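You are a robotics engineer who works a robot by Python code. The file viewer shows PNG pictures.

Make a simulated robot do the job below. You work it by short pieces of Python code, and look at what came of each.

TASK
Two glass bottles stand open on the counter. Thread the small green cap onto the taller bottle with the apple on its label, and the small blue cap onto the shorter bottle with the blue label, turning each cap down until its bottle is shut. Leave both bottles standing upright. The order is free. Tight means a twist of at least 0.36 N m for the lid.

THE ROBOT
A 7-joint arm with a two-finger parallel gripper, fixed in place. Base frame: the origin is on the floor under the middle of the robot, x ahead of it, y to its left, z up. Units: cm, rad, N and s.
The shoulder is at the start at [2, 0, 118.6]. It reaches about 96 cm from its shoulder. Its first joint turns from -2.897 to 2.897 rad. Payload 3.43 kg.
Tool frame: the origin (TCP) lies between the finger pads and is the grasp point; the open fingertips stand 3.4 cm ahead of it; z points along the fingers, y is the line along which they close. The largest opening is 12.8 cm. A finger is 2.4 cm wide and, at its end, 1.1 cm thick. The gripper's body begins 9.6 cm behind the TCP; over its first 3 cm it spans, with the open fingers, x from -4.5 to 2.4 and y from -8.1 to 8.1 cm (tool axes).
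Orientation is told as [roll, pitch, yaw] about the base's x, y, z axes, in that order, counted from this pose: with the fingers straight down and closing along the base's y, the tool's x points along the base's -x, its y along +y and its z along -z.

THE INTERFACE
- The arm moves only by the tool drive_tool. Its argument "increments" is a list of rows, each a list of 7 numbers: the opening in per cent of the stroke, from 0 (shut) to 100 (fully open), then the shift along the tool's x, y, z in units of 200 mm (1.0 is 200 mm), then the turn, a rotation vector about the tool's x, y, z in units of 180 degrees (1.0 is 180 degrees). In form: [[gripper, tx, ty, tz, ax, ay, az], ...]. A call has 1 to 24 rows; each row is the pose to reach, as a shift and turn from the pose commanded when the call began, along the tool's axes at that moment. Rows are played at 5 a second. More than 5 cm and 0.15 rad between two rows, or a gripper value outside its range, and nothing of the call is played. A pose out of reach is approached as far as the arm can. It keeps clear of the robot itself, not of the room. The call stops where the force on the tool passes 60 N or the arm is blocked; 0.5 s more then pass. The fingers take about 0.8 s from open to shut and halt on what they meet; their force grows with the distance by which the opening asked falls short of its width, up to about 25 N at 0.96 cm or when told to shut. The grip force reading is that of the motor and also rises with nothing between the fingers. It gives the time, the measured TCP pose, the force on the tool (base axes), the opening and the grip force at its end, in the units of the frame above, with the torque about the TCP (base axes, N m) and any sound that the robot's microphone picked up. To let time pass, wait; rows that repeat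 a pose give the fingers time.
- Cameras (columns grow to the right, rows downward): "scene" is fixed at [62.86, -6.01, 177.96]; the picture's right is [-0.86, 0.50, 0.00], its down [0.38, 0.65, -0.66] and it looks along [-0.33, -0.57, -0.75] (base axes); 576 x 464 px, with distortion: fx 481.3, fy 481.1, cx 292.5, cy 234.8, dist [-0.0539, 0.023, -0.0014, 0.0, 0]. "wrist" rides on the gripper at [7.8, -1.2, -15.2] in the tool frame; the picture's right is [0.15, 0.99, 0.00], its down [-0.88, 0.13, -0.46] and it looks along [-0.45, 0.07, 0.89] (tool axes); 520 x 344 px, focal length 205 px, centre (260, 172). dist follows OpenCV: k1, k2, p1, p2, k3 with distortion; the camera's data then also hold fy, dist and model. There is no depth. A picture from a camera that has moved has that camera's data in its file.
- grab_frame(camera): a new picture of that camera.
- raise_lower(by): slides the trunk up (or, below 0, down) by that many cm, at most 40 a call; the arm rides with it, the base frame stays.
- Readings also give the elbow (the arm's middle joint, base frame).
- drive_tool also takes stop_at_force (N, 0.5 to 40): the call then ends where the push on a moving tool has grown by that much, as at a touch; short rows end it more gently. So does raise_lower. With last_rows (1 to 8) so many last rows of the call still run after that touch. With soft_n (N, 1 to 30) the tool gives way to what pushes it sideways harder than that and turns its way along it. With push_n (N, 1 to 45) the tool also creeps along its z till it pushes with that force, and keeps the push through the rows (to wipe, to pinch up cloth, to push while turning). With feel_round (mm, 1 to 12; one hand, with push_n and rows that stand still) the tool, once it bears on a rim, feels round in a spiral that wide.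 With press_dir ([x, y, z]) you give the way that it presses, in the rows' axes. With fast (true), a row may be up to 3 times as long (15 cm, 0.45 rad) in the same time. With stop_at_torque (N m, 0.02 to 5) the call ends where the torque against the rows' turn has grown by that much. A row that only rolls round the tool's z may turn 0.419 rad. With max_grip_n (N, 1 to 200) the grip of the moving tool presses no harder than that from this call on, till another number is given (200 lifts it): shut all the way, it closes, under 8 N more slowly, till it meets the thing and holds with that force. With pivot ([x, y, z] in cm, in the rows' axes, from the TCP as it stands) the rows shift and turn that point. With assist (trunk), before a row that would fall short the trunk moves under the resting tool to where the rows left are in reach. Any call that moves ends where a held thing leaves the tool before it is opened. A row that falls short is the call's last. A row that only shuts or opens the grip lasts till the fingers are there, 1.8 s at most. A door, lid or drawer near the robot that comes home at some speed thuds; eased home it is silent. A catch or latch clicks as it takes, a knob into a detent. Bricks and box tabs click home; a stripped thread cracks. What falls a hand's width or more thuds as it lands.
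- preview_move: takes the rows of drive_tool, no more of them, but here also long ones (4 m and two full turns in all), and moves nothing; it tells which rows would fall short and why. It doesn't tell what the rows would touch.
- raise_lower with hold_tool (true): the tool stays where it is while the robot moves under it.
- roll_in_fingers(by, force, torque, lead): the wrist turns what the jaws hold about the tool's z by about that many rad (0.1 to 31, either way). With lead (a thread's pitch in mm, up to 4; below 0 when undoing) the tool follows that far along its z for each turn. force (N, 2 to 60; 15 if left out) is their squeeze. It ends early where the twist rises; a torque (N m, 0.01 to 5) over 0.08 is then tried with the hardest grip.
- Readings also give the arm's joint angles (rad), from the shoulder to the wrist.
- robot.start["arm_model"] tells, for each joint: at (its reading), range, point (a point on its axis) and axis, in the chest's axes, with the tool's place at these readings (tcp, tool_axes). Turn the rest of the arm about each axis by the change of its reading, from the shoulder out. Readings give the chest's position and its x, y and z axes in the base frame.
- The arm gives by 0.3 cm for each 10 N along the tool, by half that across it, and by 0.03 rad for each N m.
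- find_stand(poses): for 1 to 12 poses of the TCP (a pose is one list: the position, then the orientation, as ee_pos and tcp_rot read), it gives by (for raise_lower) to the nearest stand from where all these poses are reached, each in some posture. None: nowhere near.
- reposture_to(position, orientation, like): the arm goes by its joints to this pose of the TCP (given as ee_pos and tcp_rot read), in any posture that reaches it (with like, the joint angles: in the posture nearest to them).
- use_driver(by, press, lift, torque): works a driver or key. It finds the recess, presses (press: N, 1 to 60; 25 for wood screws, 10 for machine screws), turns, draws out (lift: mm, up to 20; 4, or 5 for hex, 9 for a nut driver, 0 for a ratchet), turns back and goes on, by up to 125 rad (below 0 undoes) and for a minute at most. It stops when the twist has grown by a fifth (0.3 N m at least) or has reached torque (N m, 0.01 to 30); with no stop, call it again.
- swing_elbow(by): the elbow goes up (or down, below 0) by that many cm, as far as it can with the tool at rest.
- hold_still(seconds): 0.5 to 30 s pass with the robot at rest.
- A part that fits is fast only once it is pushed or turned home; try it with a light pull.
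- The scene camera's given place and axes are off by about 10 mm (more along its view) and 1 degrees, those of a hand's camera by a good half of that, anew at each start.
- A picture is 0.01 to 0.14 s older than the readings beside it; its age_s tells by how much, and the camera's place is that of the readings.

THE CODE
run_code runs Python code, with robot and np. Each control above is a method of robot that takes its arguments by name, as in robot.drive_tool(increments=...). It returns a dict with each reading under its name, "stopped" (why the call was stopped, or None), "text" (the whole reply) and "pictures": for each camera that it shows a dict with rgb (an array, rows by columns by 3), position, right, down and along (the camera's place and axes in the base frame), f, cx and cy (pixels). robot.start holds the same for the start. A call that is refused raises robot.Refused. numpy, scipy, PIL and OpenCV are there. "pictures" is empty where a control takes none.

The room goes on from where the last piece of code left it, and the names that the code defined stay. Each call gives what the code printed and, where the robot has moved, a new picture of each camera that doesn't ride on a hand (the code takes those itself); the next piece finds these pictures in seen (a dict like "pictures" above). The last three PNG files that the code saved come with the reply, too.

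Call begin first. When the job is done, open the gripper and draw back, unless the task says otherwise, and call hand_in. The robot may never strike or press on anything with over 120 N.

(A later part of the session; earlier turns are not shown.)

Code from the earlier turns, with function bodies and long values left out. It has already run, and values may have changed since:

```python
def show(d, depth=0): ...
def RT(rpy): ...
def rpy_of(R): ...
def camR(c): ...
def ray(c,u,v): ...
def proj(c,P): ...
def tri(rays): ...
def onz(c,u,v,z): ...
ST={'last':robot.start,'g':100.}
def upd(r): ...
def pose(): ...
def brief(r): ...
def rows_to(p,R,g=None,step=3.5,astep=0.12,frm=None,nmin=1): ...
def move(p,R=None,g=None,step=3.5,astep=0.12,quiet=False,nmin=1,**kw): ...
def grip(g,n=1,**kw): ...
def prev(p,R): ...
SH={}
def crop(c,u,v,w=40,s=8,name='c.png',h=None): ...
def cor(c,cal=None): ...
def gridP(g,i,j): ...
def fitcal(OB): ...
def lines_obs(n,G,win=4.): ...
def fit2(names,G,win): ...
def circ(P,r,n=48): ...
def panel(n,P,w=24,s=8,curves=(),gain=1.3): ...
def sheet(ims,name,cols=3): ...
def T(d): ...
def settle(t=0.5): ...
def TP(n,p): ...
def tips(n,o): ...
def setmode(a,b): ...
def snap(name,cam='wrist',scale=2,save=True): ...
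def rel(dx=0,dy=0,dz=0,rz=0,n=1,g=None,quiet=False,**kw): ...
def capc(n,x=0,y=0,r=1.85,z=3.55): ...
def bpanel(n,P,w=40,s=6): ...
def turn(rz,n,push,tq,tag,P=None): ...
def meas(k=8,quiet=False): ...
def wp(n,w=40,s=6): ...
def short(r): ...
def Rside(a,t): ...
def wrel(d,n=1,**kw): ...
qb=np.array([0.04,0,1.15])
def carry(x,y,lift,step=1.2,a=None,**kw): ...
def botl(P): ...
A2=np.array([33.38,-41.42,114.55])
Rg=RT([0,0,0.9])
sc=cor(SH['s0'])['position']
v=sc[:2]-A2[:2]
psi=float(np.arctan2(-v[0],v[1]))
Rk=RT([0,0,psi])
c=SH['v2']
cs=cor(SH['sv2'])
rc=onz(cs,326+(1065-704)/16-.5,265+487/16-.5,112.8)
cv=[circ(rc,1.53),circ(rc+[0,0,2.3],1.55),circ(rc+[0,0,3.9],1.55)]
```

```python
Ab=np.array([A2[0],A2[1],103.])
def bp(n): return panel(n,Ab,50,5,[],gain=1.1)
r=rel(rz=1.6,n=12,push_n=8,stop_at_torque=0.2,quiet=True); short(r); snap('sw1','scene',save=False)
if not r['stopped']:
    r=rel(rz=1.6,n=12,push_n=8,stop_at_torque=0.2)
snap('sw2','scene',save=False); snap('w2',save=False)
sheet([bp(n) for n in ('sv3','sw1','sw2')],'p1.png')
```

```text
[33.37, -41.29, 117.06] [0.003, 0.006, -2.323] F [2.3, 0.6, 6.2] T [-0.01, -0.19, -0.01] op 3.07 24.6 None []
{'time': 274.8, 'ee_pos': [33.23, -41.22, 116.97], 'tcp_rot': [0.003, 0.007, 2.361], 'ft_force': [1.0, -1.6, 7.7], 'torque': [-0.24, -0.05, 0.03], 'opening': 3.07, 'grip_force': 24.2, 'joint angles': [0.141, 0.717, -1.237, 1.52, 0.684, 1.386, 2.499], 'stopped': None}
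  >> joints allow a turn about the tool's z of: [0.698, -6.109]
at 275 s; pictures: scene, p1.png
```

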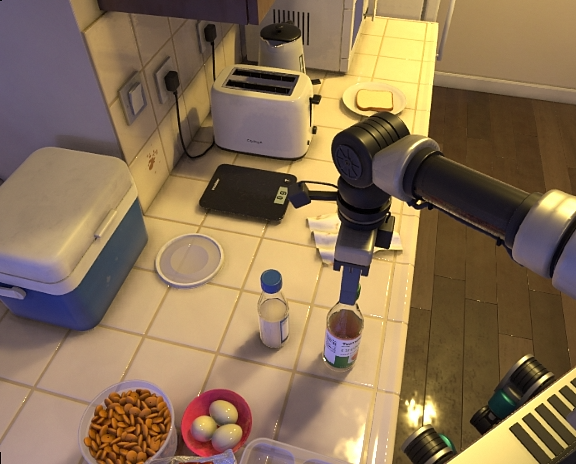

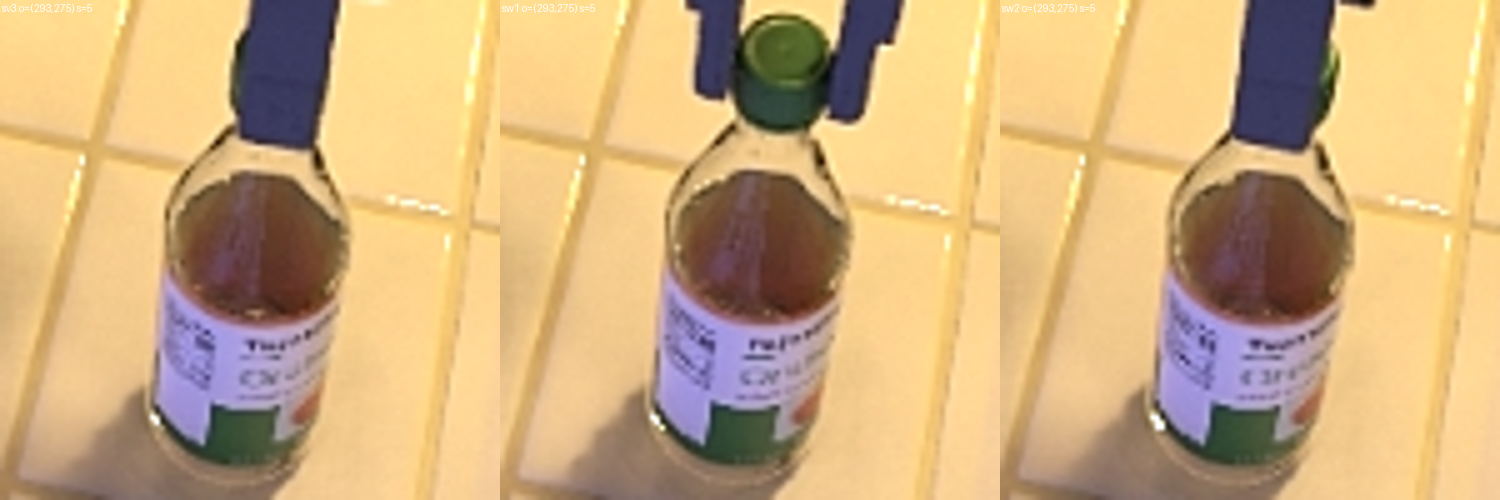

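```python
print(ST['last']['elbow'])
short(rel(n=6,push_n=1,quiet=True)); grip(42)
rel(rz=-4.7,n=16,quiet=True); brief(settle()); snap('w3',save=False); snap('sw3','scene',save=False)
c=SH['w3']; print(c['tp'],ST['last']['elbow'])
sheet([panel('w3',A2,44,8,[capc('w3',r=1.55,z=3.5),capc('w3',r=1.5,z=1.75),tips('w3',ST['last']['opening'])],gain=1.6),panel('sw3',A2,22,16,[],gain=1.1)],'p1.png',2)
```

```text
[25.68, -6.78, 145.4]
[33.2, -41.17, 116.97] [0.004, 0.006, 2.359] F [0.0, -1.8, 2.3] T [-0.31, -0.05, 0.0] op 3.07 24.0 None []
{'time': 276.9, 'ee_pos': [33.22, -41.19, 116.92], 'tcp_rot': [-0.003, -0.003, 2.359], 'ft_force': [0.4, 0.3, 1.2], 'torque': [0.0, -0.04, 0.02], 'opening': 5.37, 'grip_force': 0.1, 'joint angles': [0.148, 0.721, -1.232, 1.513, 0.682, 1.398, 2.503], 'stopped': None}
  >> mean force: [0.26, -0.23, 0.14]
  >> joints allow a turn about the tool's z of: [0.698, -6.109]
{'time': 281.1, 'ee_pos': [33.37, -41.12, 117.05], 'tcp_rot': [0.008, 0.001, 0.771], 'ft_force': [-0.2, 0.4, 0.2], 'torque': [0.02, 0.03, 0.01], 'opening': 5.37, 'grip_force': 0.0, 'joint angles': [0.742, 0.422, -0.241, 1.508, 0.099, 1.232, -1.768], 'stopped': None}
  >> mean force: [0.27, -0.11, -0.2]
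[ 33.381 -41.145 117.062] [14.84, -12.8, 150.63]
at 281 s; pictures: scene, p1.png
```

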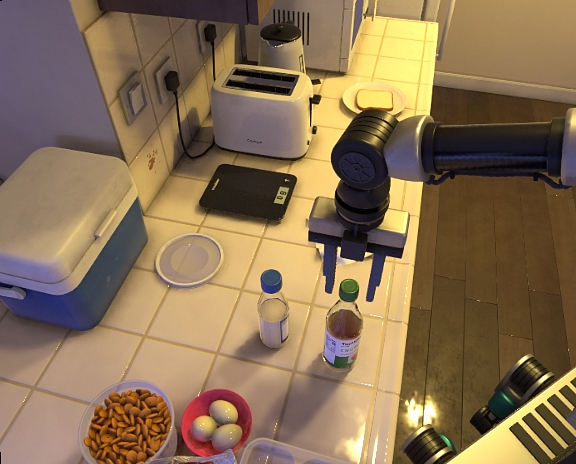

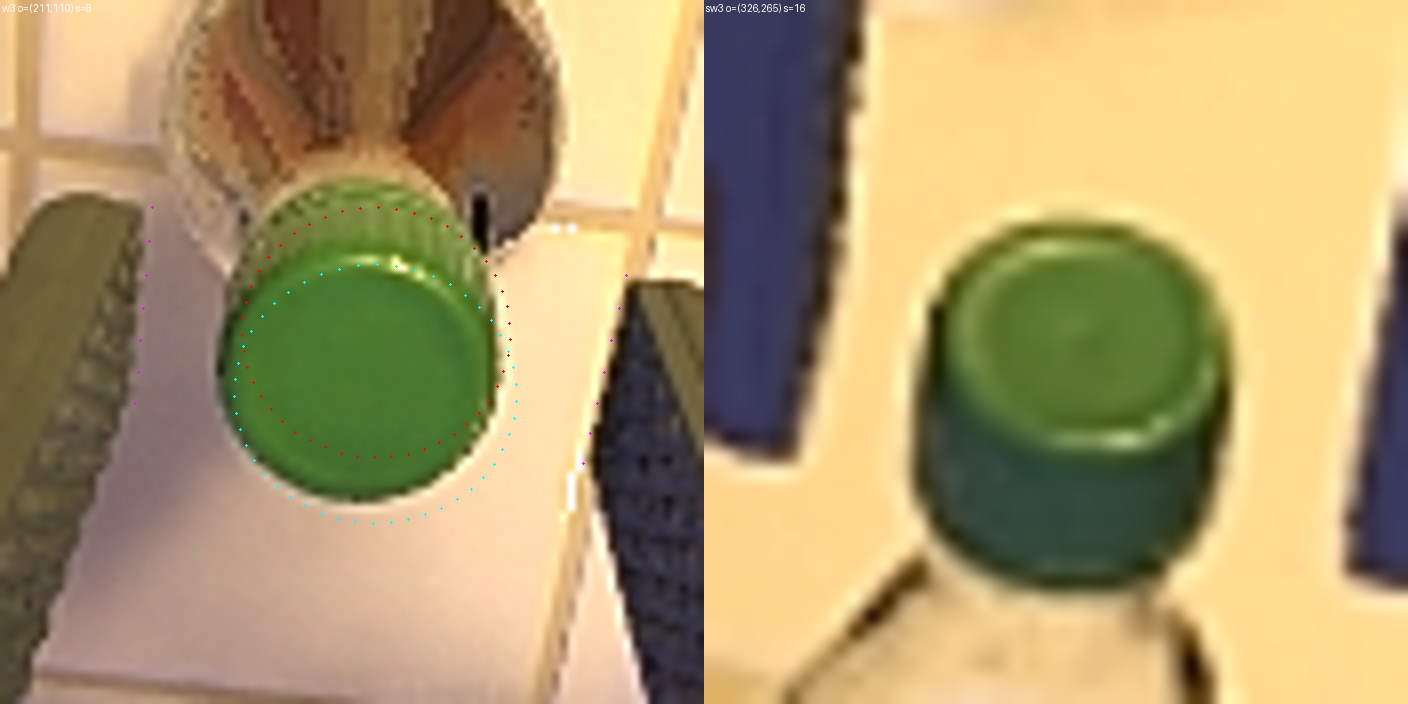

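```python
rel(0.14,-0.15,0.05,n=1,quiet=True)
grip(30); grip(0)
short(rel(n=5,push_n=15,quiet=True))
tags=[]
for k in range(4):
    r=rel(rz=0.7,n=6,push_n=15,stop_at_torque=0.2,quiet=True); short(r); snap(f'sx{k}','scene',save=False); tags.append(f'sx{k}')
    if r['stopped'] or r['torque'][2]>0.14: break
sheet([bp(n) for n in ['sw3']+tags],'p1.png')
```

```text
{'time': 282.2, 'ee_pos': [33.39, -41.4, 116.85], 'tcp_rot': [0.01, 0.001, 0.771], 'ft_force': [0.2, 0.4, -0.4], 'torque': [0.04, -0.02, -0.03], 'opening': 3.86, 'grip_force': 0.2, 'joint angles': [0.745, 0.428, -0.241, 1.503, 0.101, 1.232, -1.772], 'stopped': None}
  >> mean force: [0.1, 0.22, 0.02]
  >> joints allow a turn about the tool's z of: [5.411, -1.396]
{'time': 282.8, 'ee_pos': [33.39, -41.4, 116.84], 'tcp_rot': [0.01, 0.001, 0.771], 'ft_force': [0.0, 0.3, -0.8], 'torque': [-0.03, 0.05, 0.02], 'opening': 3.08, 'grip_force': 25.1, 'joint angles': [0.745, 0.428, -0.241, 1.503, 0.103, 1.232, -1.772], 'stopped': None}
  >> mean force: [-0.28, -0.13, 0.25]
  >> joints allow a turn about the tool's z of: [5.411, -1.396]
[33.38, -41.4, 116.84] [0.004, 0.002, 0.77] F [0.2, 0.3, 15.5] T [0.13, 0.07, 0.0] op 3.07 25.3 None []
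[33.2, -41.3, 116.82] [0.004, -0.003, 0.075] F [0.0, 2.7, 14.2] T [0.12, 0.12, 0.04] op 3.07 25.7 None []
[33.29, -41.45, 116.68] [0.006, -0.003, -0.624] F [1.0, 1.1, 14.2] T [0.03, -0.11, 0.2] op 3.07 25.0 None []
at 288 s; pictures: scene, p1.png
```

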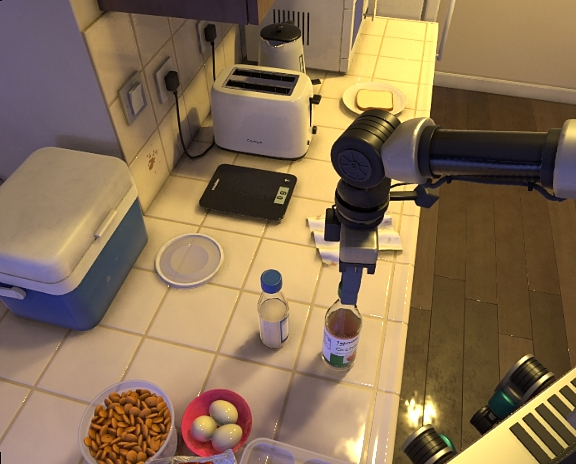

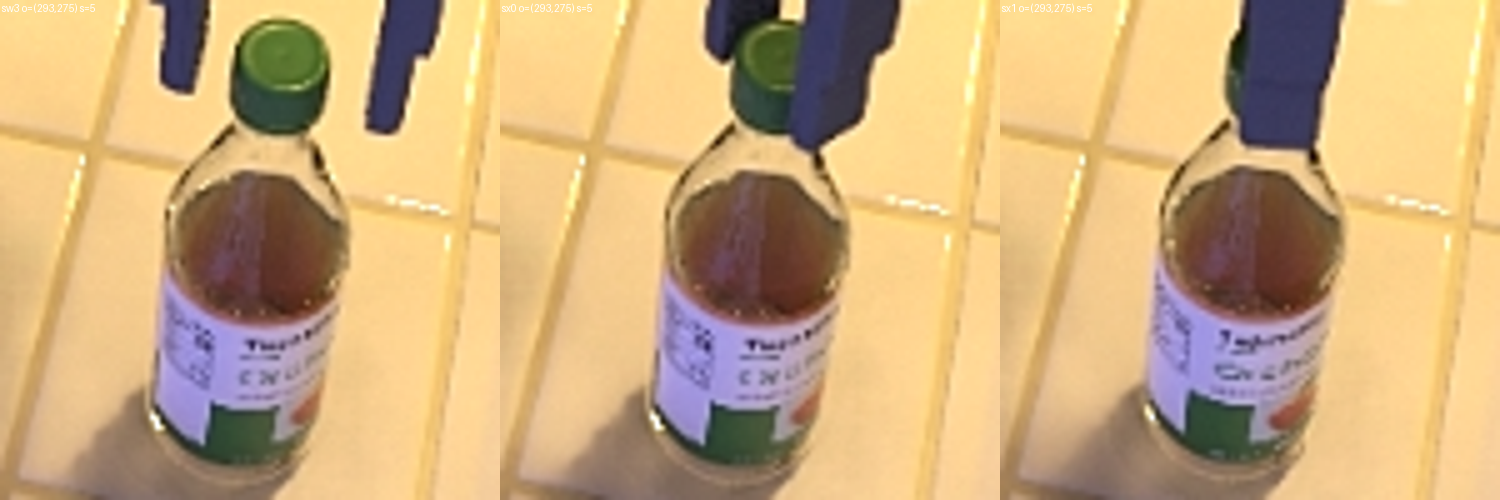

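```python
short(rel(n=8,push_n=35,quiet=True))
for k in range(3):
    r=rel(rz=0.15,n=3,push_n=35,stop_at_torque=0.5,quiet=True); short(r)
    if r['stopped']: break
snap('sy1','scene',save=False); snap('y1',save=False)
short(rel(n=10,push_n=1,quiet=True)); grip(42)
rel(0,0,-3,n=3,quiet=True)
move([33.3,-41.4,119.3],RT([0,0,-1.1]),quiet=True); brief(settle()); snap('y2',save=False); snap('sy2','scene',save=False)
sheet([wp('y2',44,8),panel('sy2',A2,22,16,[],gain=1.1)],'p1.png',2)
sheet([bp('sx1'),bp('sy1'),bp('sy2')],'p2.png')
```

```text
[33.27, -41.45, 116.67] [0.006, -0.006, -0.627] F [1.1, 0.5, 34.0] T [0.1, 0.04, 0.11] op 3.07 25.2 None []
[33.31, -41.43, 116.66] [0.003, -0.008, -0.76] F [0.6, 1.5, 34.6] T [0.04, -0.1, 0.41] op 3.07 25.2 None []
[33.33, -41.56, 116.81] [-0.001, -0.013, -0.915] F [-0.7, -1.5, 33.6] T [-0.09, 0.02, 0.37] op 3.07 25.2 None []
[33.19, -41.5, 116.73] [0.0, -0.009, -1.065] F [-0.7, -0.4, 36.5] T [-0.1, 0.0, 0.42] op 3.07 25.4 None []
[33.36, -41.42, 116.82] [-0.003, 0.0, -1.08] F [0.2, -2.6, 0.6] T [-0.27, -0.1, 0.0] op 3.07 25.0 None []
{'time': 295.6, 'ee_pos': [33.22, -41.39, 116.59], 'tcp_rot': [0.002, 0.005, -1.077], 'ft_force': [0.0, -0.2, -0.2], 'torque': [0.0, 0.01, 0.01], 'opening': 5.36, 'grip_force': 0.0, 'joint angles': [0.51, 0.471, -0.578, 1.511, 0.265, 1.243, -0.045], 'stopped': None}
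  >> mean force: [0.08, -0.63, 0.52]
  >> joints allow a turn about the tool's z of: [3.665, -3.142]
{'time': 298.0, 'ee_pos': [33.34, -41.62, 119.37], 'tcp_rot': [0.0, 0.003, -1.104], 'ft_force': [-0.7, -0.2, 0.6], 'torque': [0.04, 0.04, -0.01], 'opening': 5.36, 'grip_force': 0.1, 'joint angles': [0.511, 0.461, -0.586, 1.452, 0.258, 1.311, -0.014], 'stopped': None}
  >> mean force: [0.41, 0.01, -0.02]
at 298 s; pictures: scene, p1.png, p2.png
```

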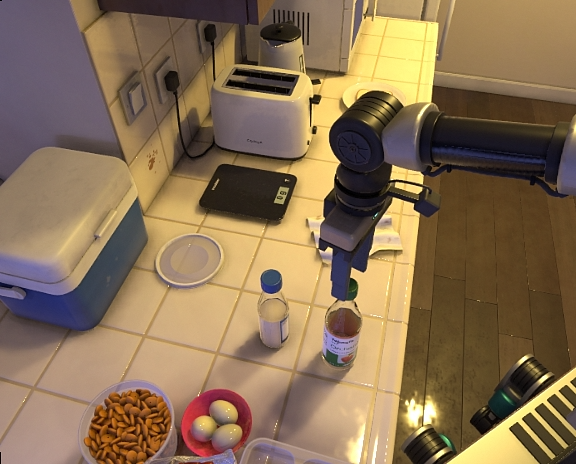

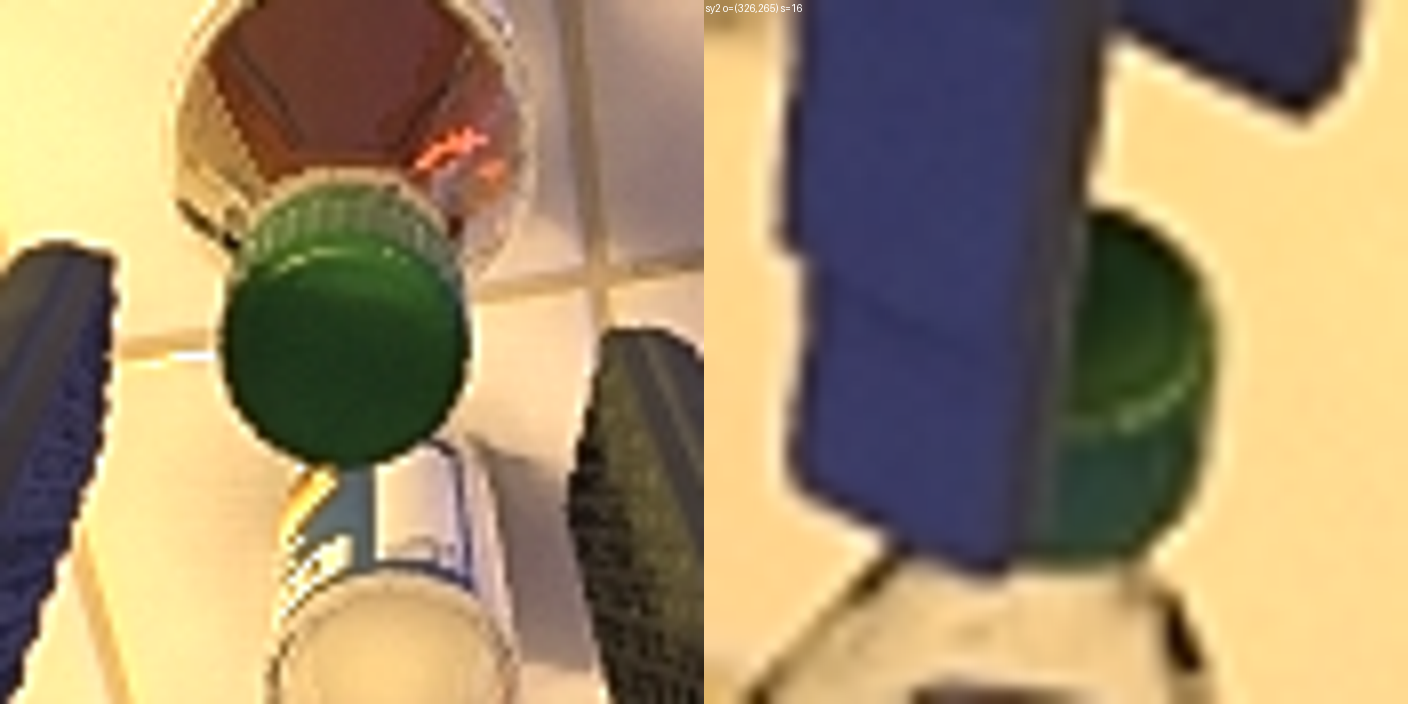

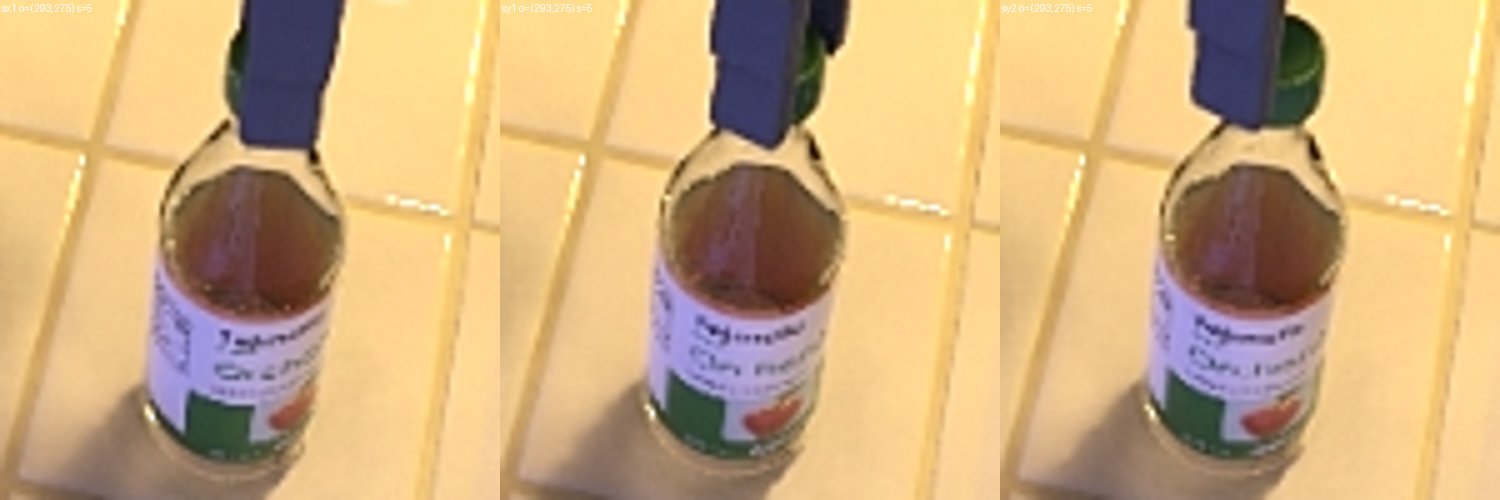

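```python
c=SH['y2']; P=onz(cor(c),256.75,147.8,114.95); q=c['tR'].T@(P-c['tp']); print(P,q)
grip(12.5)
rel(q[0],q[1],0.5,n=2,quiet=True)
r=rel(0,0,1.2,n=10,stop_at_force=3,quiet=True); short(r); settle(); snap('y3',save=False); snap('sy3','scene',save=False)
sheet([wp('y3',44,8),panel('sy3',A2,22,16,[],gain=1.1)],'p1.png',2)
```

```text
[ 33.25  -41.593 114.95 ] [ 0.044 -0.09   4.35 ]
{'time': 298.8, 'ee_pos': [33.34, -41.62, 119.38], 'tcp_rot': [0.0, 0.003, -1.104], 'ft_force': [0.4, -1.1, -0.3], 'torque': [-0.03, -0.02, -0.01], 'opening': 1.54, 'grip_force': 0.1, 'joint angles': [0.511, 0.461, -0.585, 1.452, 0.258, 1.311, -0.014], 'stopped': None}
  >> mean force: [-0.08, 0.31, -0.14]
  >> joints allow a turn about the tool's z of: [3.491, -3.142]
[33.18, -41.51, 118.39] [0.0, 0.003, -1.104] F [0.7, 0.3, 0.2] T [0.0, 0.0, -0.04] op 1.54 0.0 stopped in row 6: the force on the tool changed by as much as was asked; the commanded pose now lies on the row's line, as far along as the tool got []
at 302 s; pictures: scene, p1.png
```

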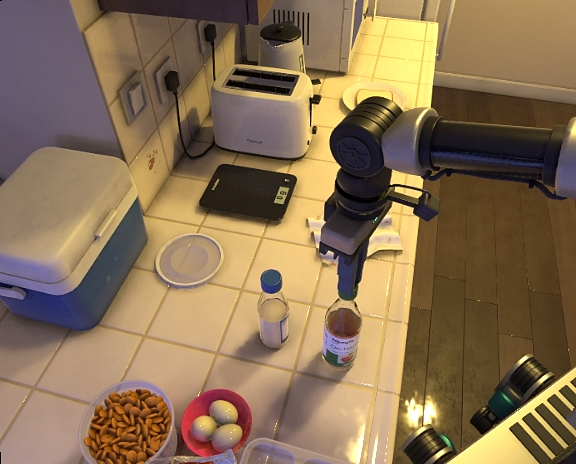

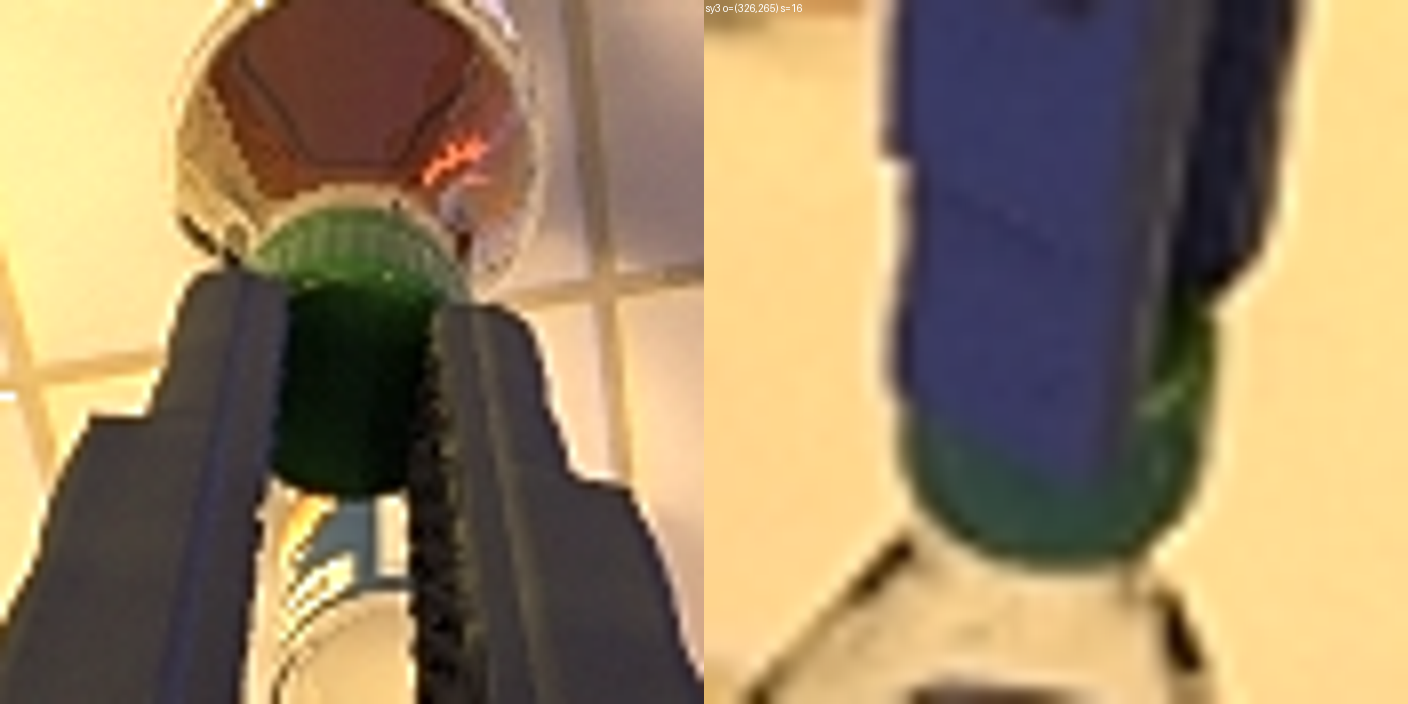

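```python
short(rel(n=8,push_n=25,quiet=True)); short(rel(n=8,push_n=45,quiet=True))
for k in range(3):
    r=rel(rz=0.13,n=3,push_n=45,stop_at_torque=0.6,quiet=True); short(r)
    if r['stopped']: break
snap('y4',save=False); snap('sy4','scene',save=False)
short(rel(n=10,push_n=2,quiet=True))
short(rel(0,0,-2,n=5,quiet=True)); settle(); snap('y5',save=False); snap('sy5','scene',save=False)
sheet([wp('y3',50,5),wp('y4',50,5),wp('y5',50,5),bp('sy3'),bp('sy4'),bp('sy5')],'p1.png')
```

```text
[33.17, -41.49, 118.35] [0.003, -0.006, -1.103] F [-0.8, 0.6, 24.5] T [0.08, 0.05, -0.01] op 1.54 0.1 None []
[33.15, -41.47, 118.34] [0.001, -0.012, -1.102] F [-1.0, 1.6, 43.5] T [0.13, 0.08, -0.01] op 1.54 0.1 None []
[33.27, -41.42, 118.26] [0.005, -0.013, -1.213] F [-0.7, 1.5, 45.9] T [0.17, 0.14, 0.36] op 1.54 0.0 None []
[33.43, -41.51, 118.55] [0.006, -0.014, -1.339] F [1.7, 0.6, 46.7] T [0.15, 0.04, 0.48] op 1.55 0.5 None []
[33.36, -41.59, 118.34] [0.008, -0.012, -1.471] F [-0.2, 0.5, 44.4] T [0.18, 0.1, 0.48] op 1.55 0.4 None []
[33.32, -41.64, 118.44] [0.001, -0.002, -1.49] F [-0.5, -1.6, 1.9] T [-0.04, 0.03, -0.04] op 1.55 0.1 None []
[33.4, -41.6, 120.22] [0.001, -0.001, -1.49] F [-0.3, -0.6, -0.3] T [0.0, -0.01, 0.0] op 1.54 0.2 None []
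at 313 s; pictures: scene, p1.png
```

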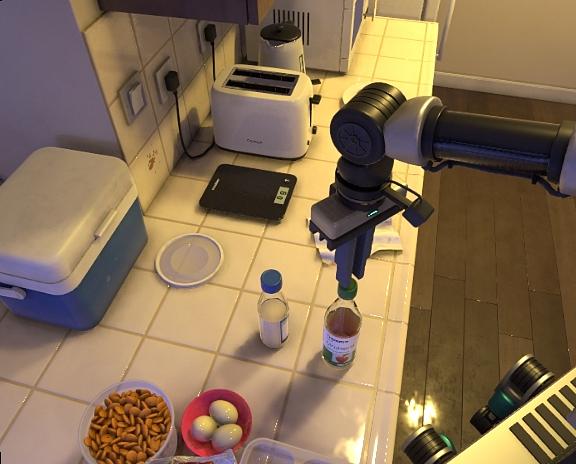

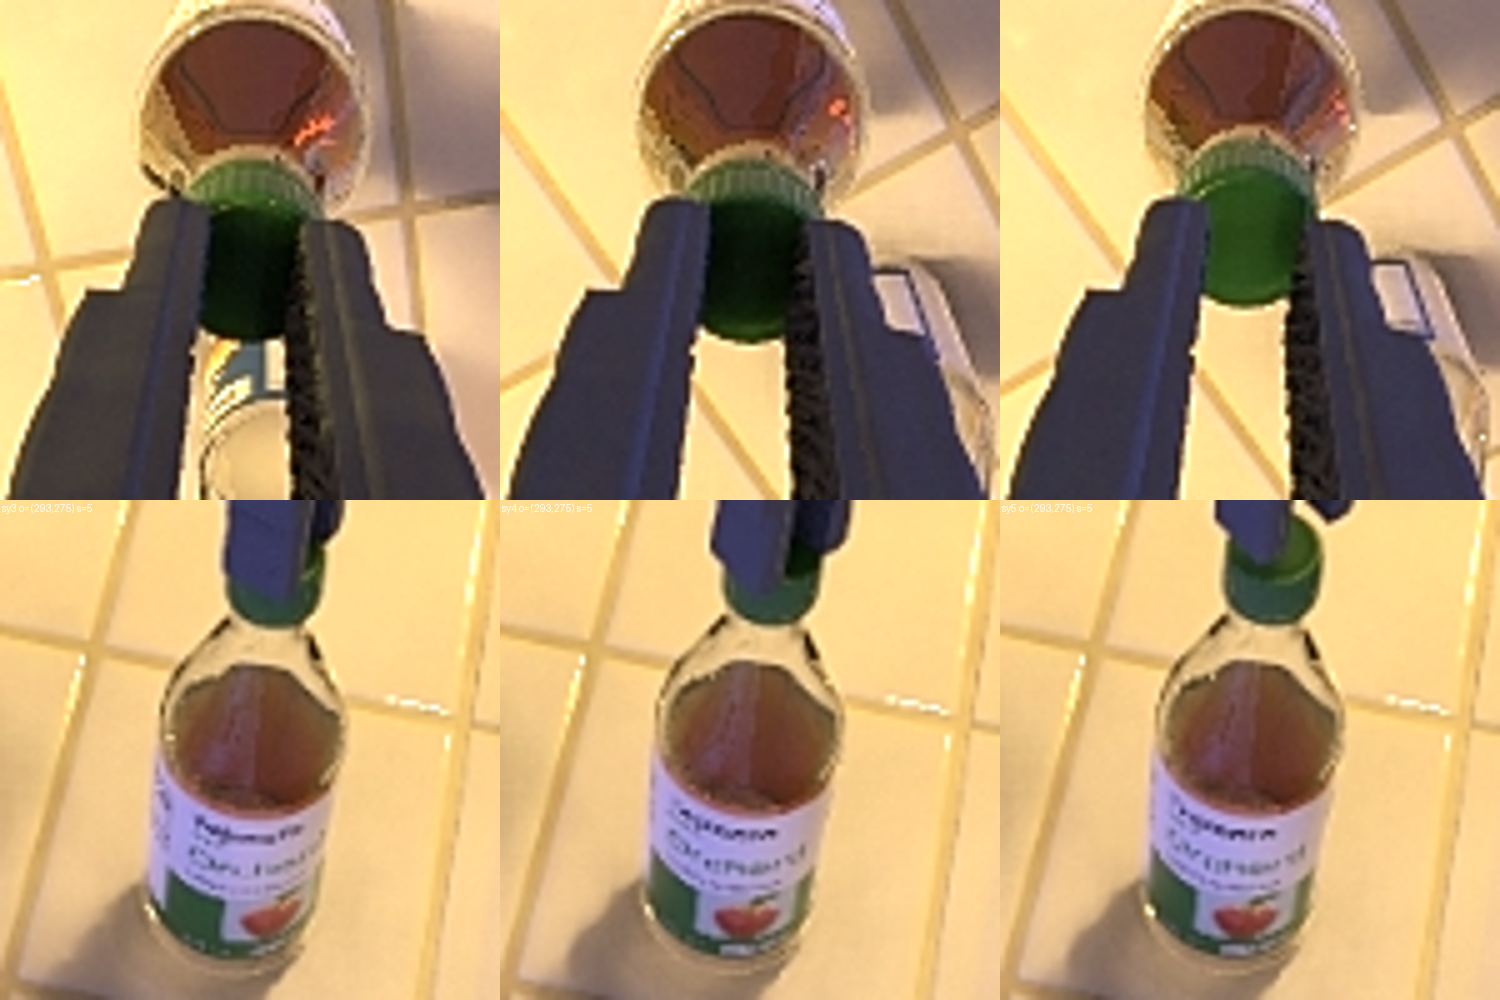

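```python
grip(42)
c=SH['y5']; P=onz(cor(c),208+(1246-1000)/5-.5,98+238/5-.5,114.95); q=c['tR'].T@(P-c['tp']); print(P,q)
short(rel(q[0],q[1],3.5,n=7,quiet=True)); settle(); snap('z1',save=False)
grip(30); grip(0,max_grip_n=10); grip(0,max_grip_n=200)
short(rel(0,0,-1.0,n=5,quiet=True)); r=settle(); print(r['mean force'])
if r['mean force'][2]<-6:
    short(rel(rz=-1.0,n=10,quiet=True))
short(rel(0,0,1.3,n=13,stop_at_force=5,quiet=True))
for k in range(5):
    r=settle(); print(r['ee_pos'],r['mean force'])
    if r['mean force'][2]>-1.5: break
    rel(0,0,0.1,n=2,quiet=True)
snap('z2',save=False)
grip(30); grip(45); short(rel(0,0,-7,n=5,quiet=True)); settle(); snap('sz3','scene',save=False)
sheet([wp('z1',50,5),bp('st11'),bp('sz3')],'p1.png')
```

```text
{'time': 314.1, 'ee_pos': [33.41, -41.6, 120.24], 'tcp_rot': [-0.001, 0.003, -1.489], 'ft_force': [-0.5, 0.5, 0.1], 'torque': [0.01, 0.01, 0.01], 'opening': 5.37, 'grip_force': 0.0, 'joint angles': [0.464, 0.468, -0.66, 1.433, 0.288, 1.34, 0.353], 'stopped': None}
  >> mean force: [0.11, 0.04, 0.15]
  >> joints allow a turn about the tool's z of: [3.142, -3.665]
[ 33.257 -41.625 114.95 ] [-0.034 -0.093  5.31 ]
[33.23, -41.55, 116.84] [-0.001, 0.001, -1.489] F [0.5, 0.1, -0.1] T [0.01, -0.01, 0.04] op 5.37 0.1 None []
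{'time': 317.0, 'ee_pos': [33.23, -41.53, 116.82], 'tcp_rot': [-0.001, 0.001, -1.489], 'ft_force': [0.8, -0.4, 0.0], 'torque': [-0.03, 0.03, 0.0], 'opening': 3.85, 'grip_force': 0.1, 'joint angles': [0.466, 0.487, -0.648, 1.504, 0.302, 1.251, 0.335], 'stopped': None}
  >> mean force: [-0.26, -0.57, 0.2]
  >> joints allow a turn about the tool's z of: [3.142, -3.665]
{'time': 318.0, 'ee_pos': [33.2, -41.57, 116.86], 'tcp_rot': [0.0, 0.001, -1.489], 'ft_force': [0.6, -1.5, -0.1], 'torque': [-0.02, -0.02, 0.02], 'opening': 3.15, 'grip_force': 9.6, 'joint angles': [0.466, 0.485, -0.648, 1.51, 0.302, 1.248, 0.335], 'stopped': None}
  >> mean force: [0.63, 0.05, 0.02]
  >> joints allow a turn about the tool's z of: [3.142, -3.665]
{'time': 318.3, 'ee_pos': [33.2, -41.57, 116.86], 'tcp_rot': [0.0, 0.001, -1.489], 'ft_force': [0.3, -0.2, 0.1], 'torque': [-0.04, 0.01, 0.03], 'opening': 3.08, 'grip_force': 24.1, 'joint angles': [0.466, 0.483, -0.648, 1.51, 0.302, 1.248, 0.335], 'stopped': None}
  >> mean force: [0.44, -0.32, 0.41]
  >> joints allow a turn about the tool's z of: [3.142, -3.665]
[33.26, -41.53, 117.73] [0.0, 0.001, -1.489] F [-0.1, -0.4, -7.5] T [0.01, -0.01, 0.03] op 3.08 24.2 None []
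[-0.09, 0.05, -7.88]
[33.19, -41.59, 117.75] [0.003, 0.0, -0.492] F [-0.1, 0.4, -8.4] T [0.03, 0.01, -0.04] op 3.08 23.9 None []
[33.22, -41.54, 116.76] [0.003, 0.0, -0.492] F [-0.5, -0.5, -5.5] T [0.03, 0.02, 0.02] op 3.08 23.7 stopped in row 13: the force on the tool changed by as much as was asked; the commanded pose now lies on the row's line, as far along as the tool got []
[33.22, -41.54, 116.76] [-0.32, 0.38, -5.79]
[33.23, -41.54, 116.76] [-0.04, 0.4, -3.23]
[33.2, -41.5, 116.76] [0.44, 0.52, -0.12]
{'time': 331.2, 'ee_pos': [33.22, -41.52, 116.78], 'tcp_rot': [0.001, 0.0, -0.492], 'ft_force': [0.6, 0.4, -0.7], 'torque': [-0.01, 0.0, 0.0], 'opening': 3.86, 'grip_force': 0.2, 'joint angles': [0.606, 0.449, -0.443, 1.506, 0.199, 1.232, -0.583], 'stopped': None}
  >> mean force: [0.12, 0.03, -1.37]
  >> joints allow a turn about the tool's z of: [4.189, -2.618]
{'time': 331.8, 'ee_pos': [33.22, -41.52, 116.76], 'tcp_rot': [0.003, 0.0, -0.492], 'ft_force': [-0.6, -0.1, 0.3], 'torque': [0.0, 0.01, 0.02], 'opening': 5.77, 'grip_force': 0.1, 'joint angles': [0.606, 0.449, -0.443, 1.506, 0.199, 1.232, -0.583], 'stopped': None}
  >> mean force: [-0.3, 0.24, 0.19]
  >> joints allow a turn about the tool's z of: [4.189, -2.618]
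[33.21, -41.62, 123.73] [0.001, -0.002, -0.495] F [0.3, -0.1, -0.2] T [0.0, -0.01, -0.03] op 5.77 0.2 None []
at 334 s; pictures: scene, p1.png
```

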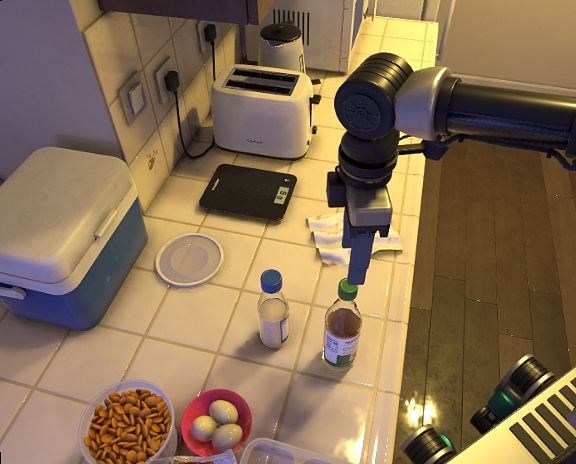

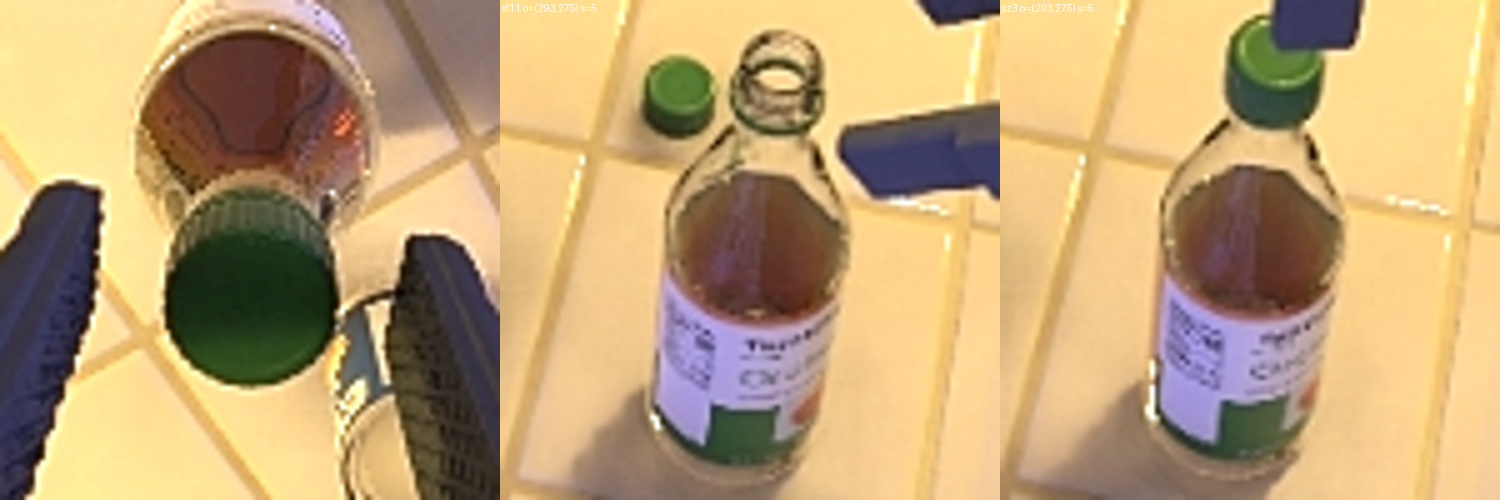

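```python
A3=np.array([33.22,-41.6,113.7])
Rd=Rside(-0.925,np.radians(50)); Pd=A3-Rd@qb
brief(upd(robot.raise_lower(by=-13,hold_tool=True)))
short(move([30,-38,125],RT([0,-0.45,-0.92]),quiet=True)); print(ST['last']['joint angles'],ST['last']['elbow'])
short(move(Pd-8*Rd[:,2],Rd,g=55,step=2,astep=0.08,quiet=True)); print(ST['last']['joint angles'],ST['last']['elbow'])
settle(); snap('r1')
def capl(P): return [circ([P[0],P[1],114.9],1.5),circ([P[0],P[1],113.0],1.55)]
sheet([panel('r1',A3,28,9,capl(A3),gain=1.6)],'p1.png',1)
```

```text
{'time': 336.4, 'ee_pos': [33.21, -41.61, 123.76], 'tcp_rot': [0.0, 0.001, -0.494], 'ft_force': [-0.5, 0.9, 0.4], 'torque': [-0.01, 0.0, 0.02], 'opening': 5.77, 'grip_force': 0.0, 'joint angles': [0.682, 0.469, -0.456, 0.892, 0.208, 1.817, -0.552], 'stopped': None}
[29.92, -37.89, 125.05] [0.004, -0.45, -0.917] F [0.3, 0.2, 0.8] T [-0.02, 0.0, 0.0] op 5.77 0.0 None []
[0.449, -0.068, -0.457, 1.587, -0.031, 1.168, 0.01] [1.84, -1.75, 142.72]
[28.94, -36.1, 119.44] [-0.009, -0.875, -0.921] F [-0.5, 0.4, 0.4] T [-0.02, -0.04, 0.03] op 7.08 0.1 None []
[0.148, -0.435, -0.555, 2.182, -0.723, 0.55, 0.635] [-10.54, 0.19, 140.01]
at 341 s; pictures: scene, r1.png, p1.png
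```

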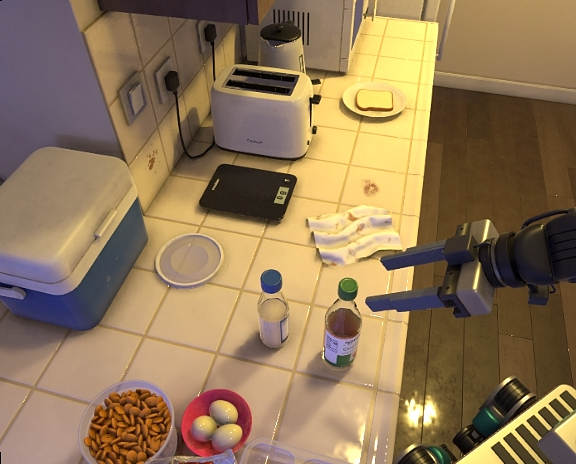

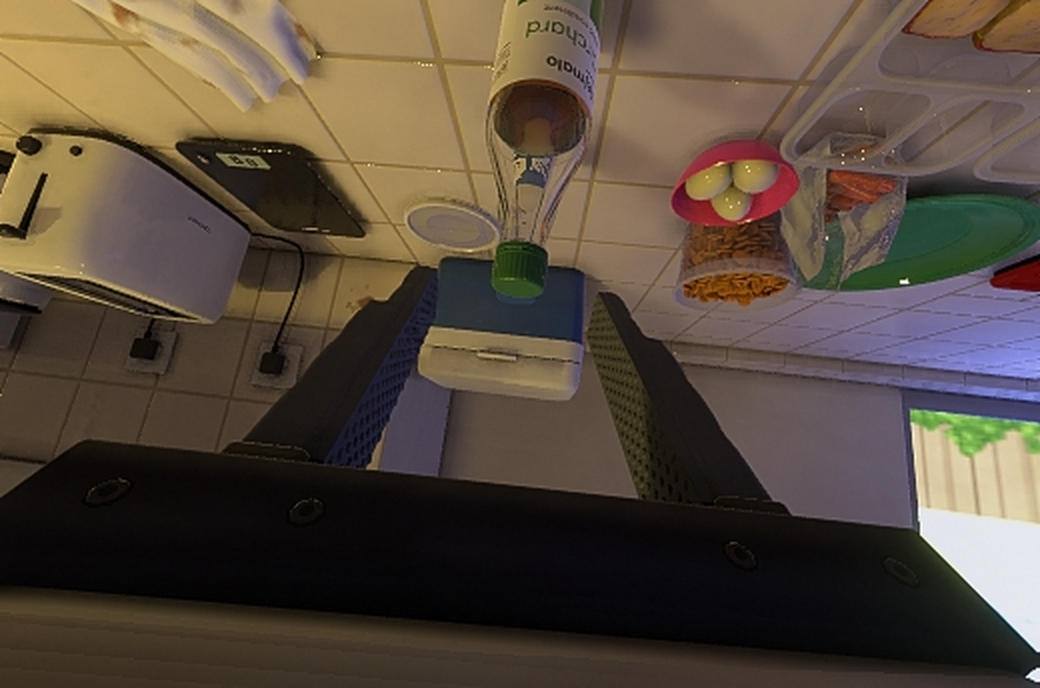

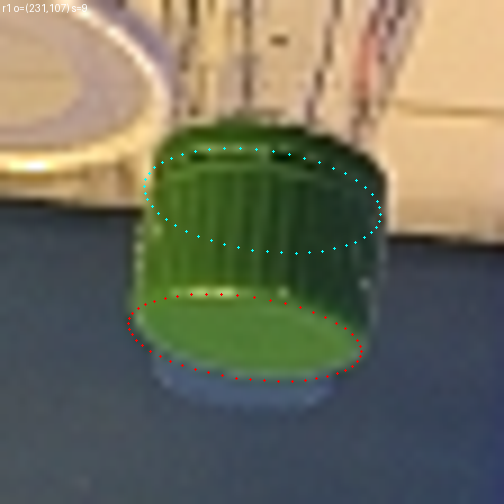

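```python
A3=np.array([33.27,-41.56,113.7]); Pd=A3-Rd@qb
short(move(Pd,Rd,step=0.7,stop_at_force=3,quiet=True)); short(move(Pd,Rd,quiet=True)); settle(); snap('r2',save=False)
c=SH['r2']; print(c['tR'].T@(A3-c['tp']),ST['last']['joint angles'])
grip(33); grip(0,max_grip_n=7); grip(0,max_grip_n=200); settle(); snap('r3',save=False)
short(wrel([0,0,1.8],n=6)); brief(settle(1.0)); snap('r4',save=False)
sheet([crop(SH[n],265,100,100,2,None) for n in ('r2','r3','r4')],'p1.png',3)
```

```text
[32.88, -40.78, 114.51] [0.003, -0.875, -0.924] F [0.0, -0.6, 0.4] T [0.01, 0.04, 0.02] op 7.08 0.1 None []
[32.67, -40.92, 114.52] [0.003, -0.875, -0.927] F [-0.1, -0.1, -0.5] T [0.0, 0.01, 0.02] op 7.08 0.1 None []
[0.027 0.096 1.194] [0.047, -0.199, -0.784, 2.15, -0.604, 0.298, 0.541]
{'time': 347.3, 'ee_pos': [32.73, -40.87, 114.31], 'tcp_rot': [0.001, -0.875, -0.927], 'ft_force': [-0.4, -0.4, 0.1], 'torque': [-0.01, -0.03, -0.01], 'opening': 4.27, 'grip_force': 0.1, 'joint angles': [0.047, -0.197, -0.784, 2.152, -0.606, 0.295, 0.543], 'stopped': None}
  >> mean force: [-0.1, 0.05, 0.02]
  >> joints allow a turn about the tool's z of: [4.014, -4.014]
{'time': 348.5, 'ee_pos': [32.71, -40.9, 114.48], 'tcp_rot': [0.003, -0.875, -0.925], 'ft_force': [1.5, 1.2, 2.7], 'torque': [0.06, -0.02, 0.0], 'opening': 3.13, 'grip_force': 6.6, 'joint angles': [0.045, -0.199, -0.787, 2.15, -0.602, 0.297, 0.538], 'stopped': None}
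  >> mean force: [0.38, 0.38, 0.2]
  >> joints allow a turn about the tool's z of: [4.014, -4.014]
{'time': 349.0, 'ee_pos': [32.7, -40.89, 114.48], 'tcp_rot': [0.003, -0.875, -0.925], 'ft_force': [-0.3, 1.3, 2.4], 'torque': [-0.01, 0.04, -0.03], 'opening': 3.07, 'grip_force': 24.4, 'joint angles': [0.047, -0.199, -0.784, 2.152, -0.604, 0.295, 0.541], 'stopped': None}
  >> mean force: [0.21, 0.82, 2.46]
  >> joints allow a turn about the tool's z of: [4.014, -4.014]
[32.69, -40.78, 116.1] [0.003, -0.872, -0.927] F [-0.2, -0.2, -7.9] T [0.06, 0.05, -0.02] op 3.07 24.6 None []
{'time': 352.3, 'ee_pos': [32.68, -40.78, 116.09], 'tcp_rot': [0.003, -0.873, -0.926], 'ft_force': [0.1, -0.1, -7.7], 'torque': [0.04, 0.0, 0.06], 'opening': 3.07, 'grip_force': 24.1, 'joint angles': [-0.003, -0.234, -0.806, 2.115, -0.618, 0.363, 0.543], 'stopped': None}
  >> mean force: [-0.06, -0.29, -7.4]
at 352 s; pictures: scene, p1.png
```

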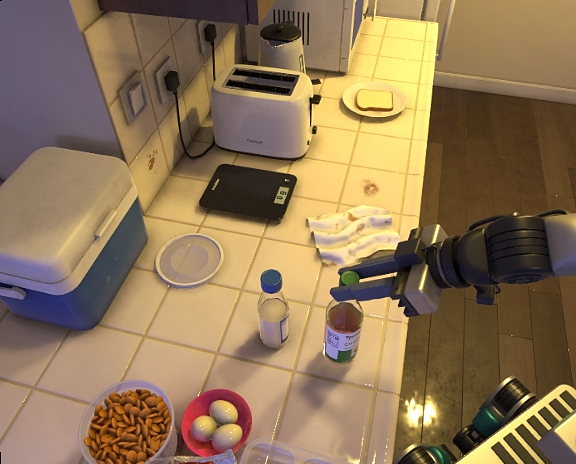

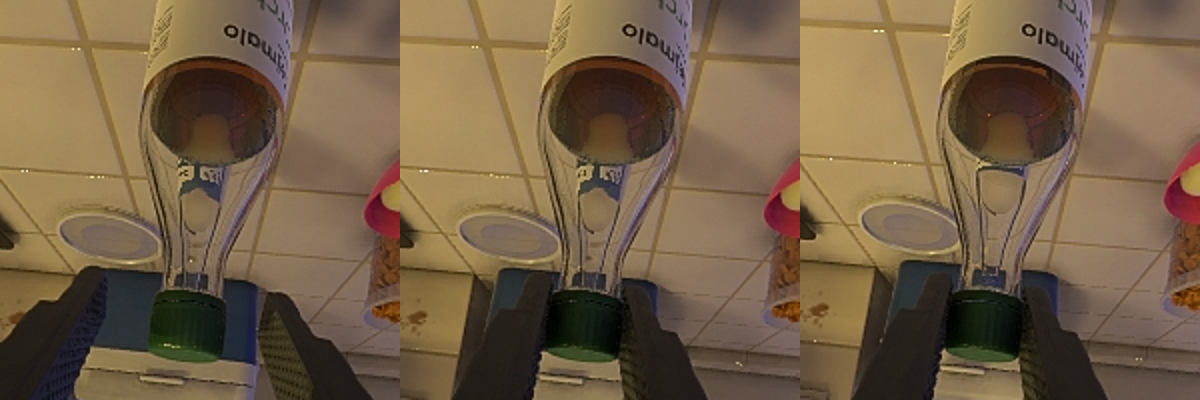

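```python
for w in ((33.5,-41.3,8),(42.5,-40.3,9.5),(50.3,-45,9.5)):
    r=carry(*w); print('   elbow',r['elbow'])
    assert not r['stopped']
brief(upd(robot.raise_lower(by=11,hold_tool=True)))
for w in ((60.5,-60,9),(62.07,-61.97,1.6)):
    r=carry(*w); print('   elbow',r['elbow'])
    assert not r['stopped']
brief(settle()); snap('r5')
```

```text
[33.08, -40.72, 122.1] [0.003, -0.873, -0.926] F [-0.3, 0.0, -8.4] T [0.06, 0.01, -0.01] op 3.07 24.1 None []
   J [-0.04, -0.283, -0.777, 1.974, -0.564, 0.548, 0.473]
   elbow [-5.69, -2.68, 141.54]
[42.02, -39.84, 123.54] [-0.003, -0.87, -0.78] F [-0.2, 0.5, -8.2] T [0.07, 0.05, 0.0] op 3.07 24.4 None []
   J [-0.278, -0.087, -0.997, 1.792, -0.195, 0.531, 0.154]
   elbow [1.81, -3.21, 142.15]
[49.45, -44.32, 123.24] [-0.001, -0.876, -0.749] F [-0.3, -0.9, -7.8] T [0.02, 0.03, -0.01] op 3.07 25.3 None []
   J [-0.03, 0.307, -0.991, 1.52, 0.555, 0.609, -0.391]
   elbow [14.82, -2.75, 140.05]
{'time': 360.6, 'ee_pos': [49.66, -44.4, 123.31], 'tcp_rot': [-0.001, -0.876, -0.748], 'ft_force': [0.8, -0.2, -8.4], 'torque': [0.03, 0.03, 0.0], 'opening': 3.07, 'grip_force': 24.5, 'joint angles': [0.105, 0.335, -0.792, 1.752, 0.789, 0.342, -0.649], 'stopped': None}
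[59.84, -59.25, 122.97] [-0.003, -0.871, -0.796] F [0.5, 0.9, -7.5] T [0.05, 0.1, 0.01] op 3.07 24.2 None []
   J [0.489, 0.894, -0.749, 0.88, 0.848, 0.696, -0.384]
   elbow [26.76, -15.99, 137.41]
[61.51, -61.55, 115.59] [-0.003, -0.871, -0.796] F [-1.1, 0.6, -8.8] T [0.02, 0.04, -0.02] op 3.07 24.8 None []
   J [0.534, 1.035, -0.719, 0.822, 0.93, 0.611, -0.428]
   elbow [28.58, -18.41, 133.08]
{'time': 366.8, 'ee_pos': [61.51, -61.57, 115.58], 'tcp_rot': [-0.003, -0.871, -0.796], 'ft_force': [-0.2, -0.3, -8.0], 'torque': [0.05, 0.07, 0.02], 'opening': 3.07, 'grip_force': 24.2, 'joint angles': [0.534, 1.035, -0.719, 0.822, 0.93, 0.613, -0.426], 'stopped': None}
  >> mean force: [-0.04, -0.07, -7.31]
at 367 s; pictures: scene, r5.png
```

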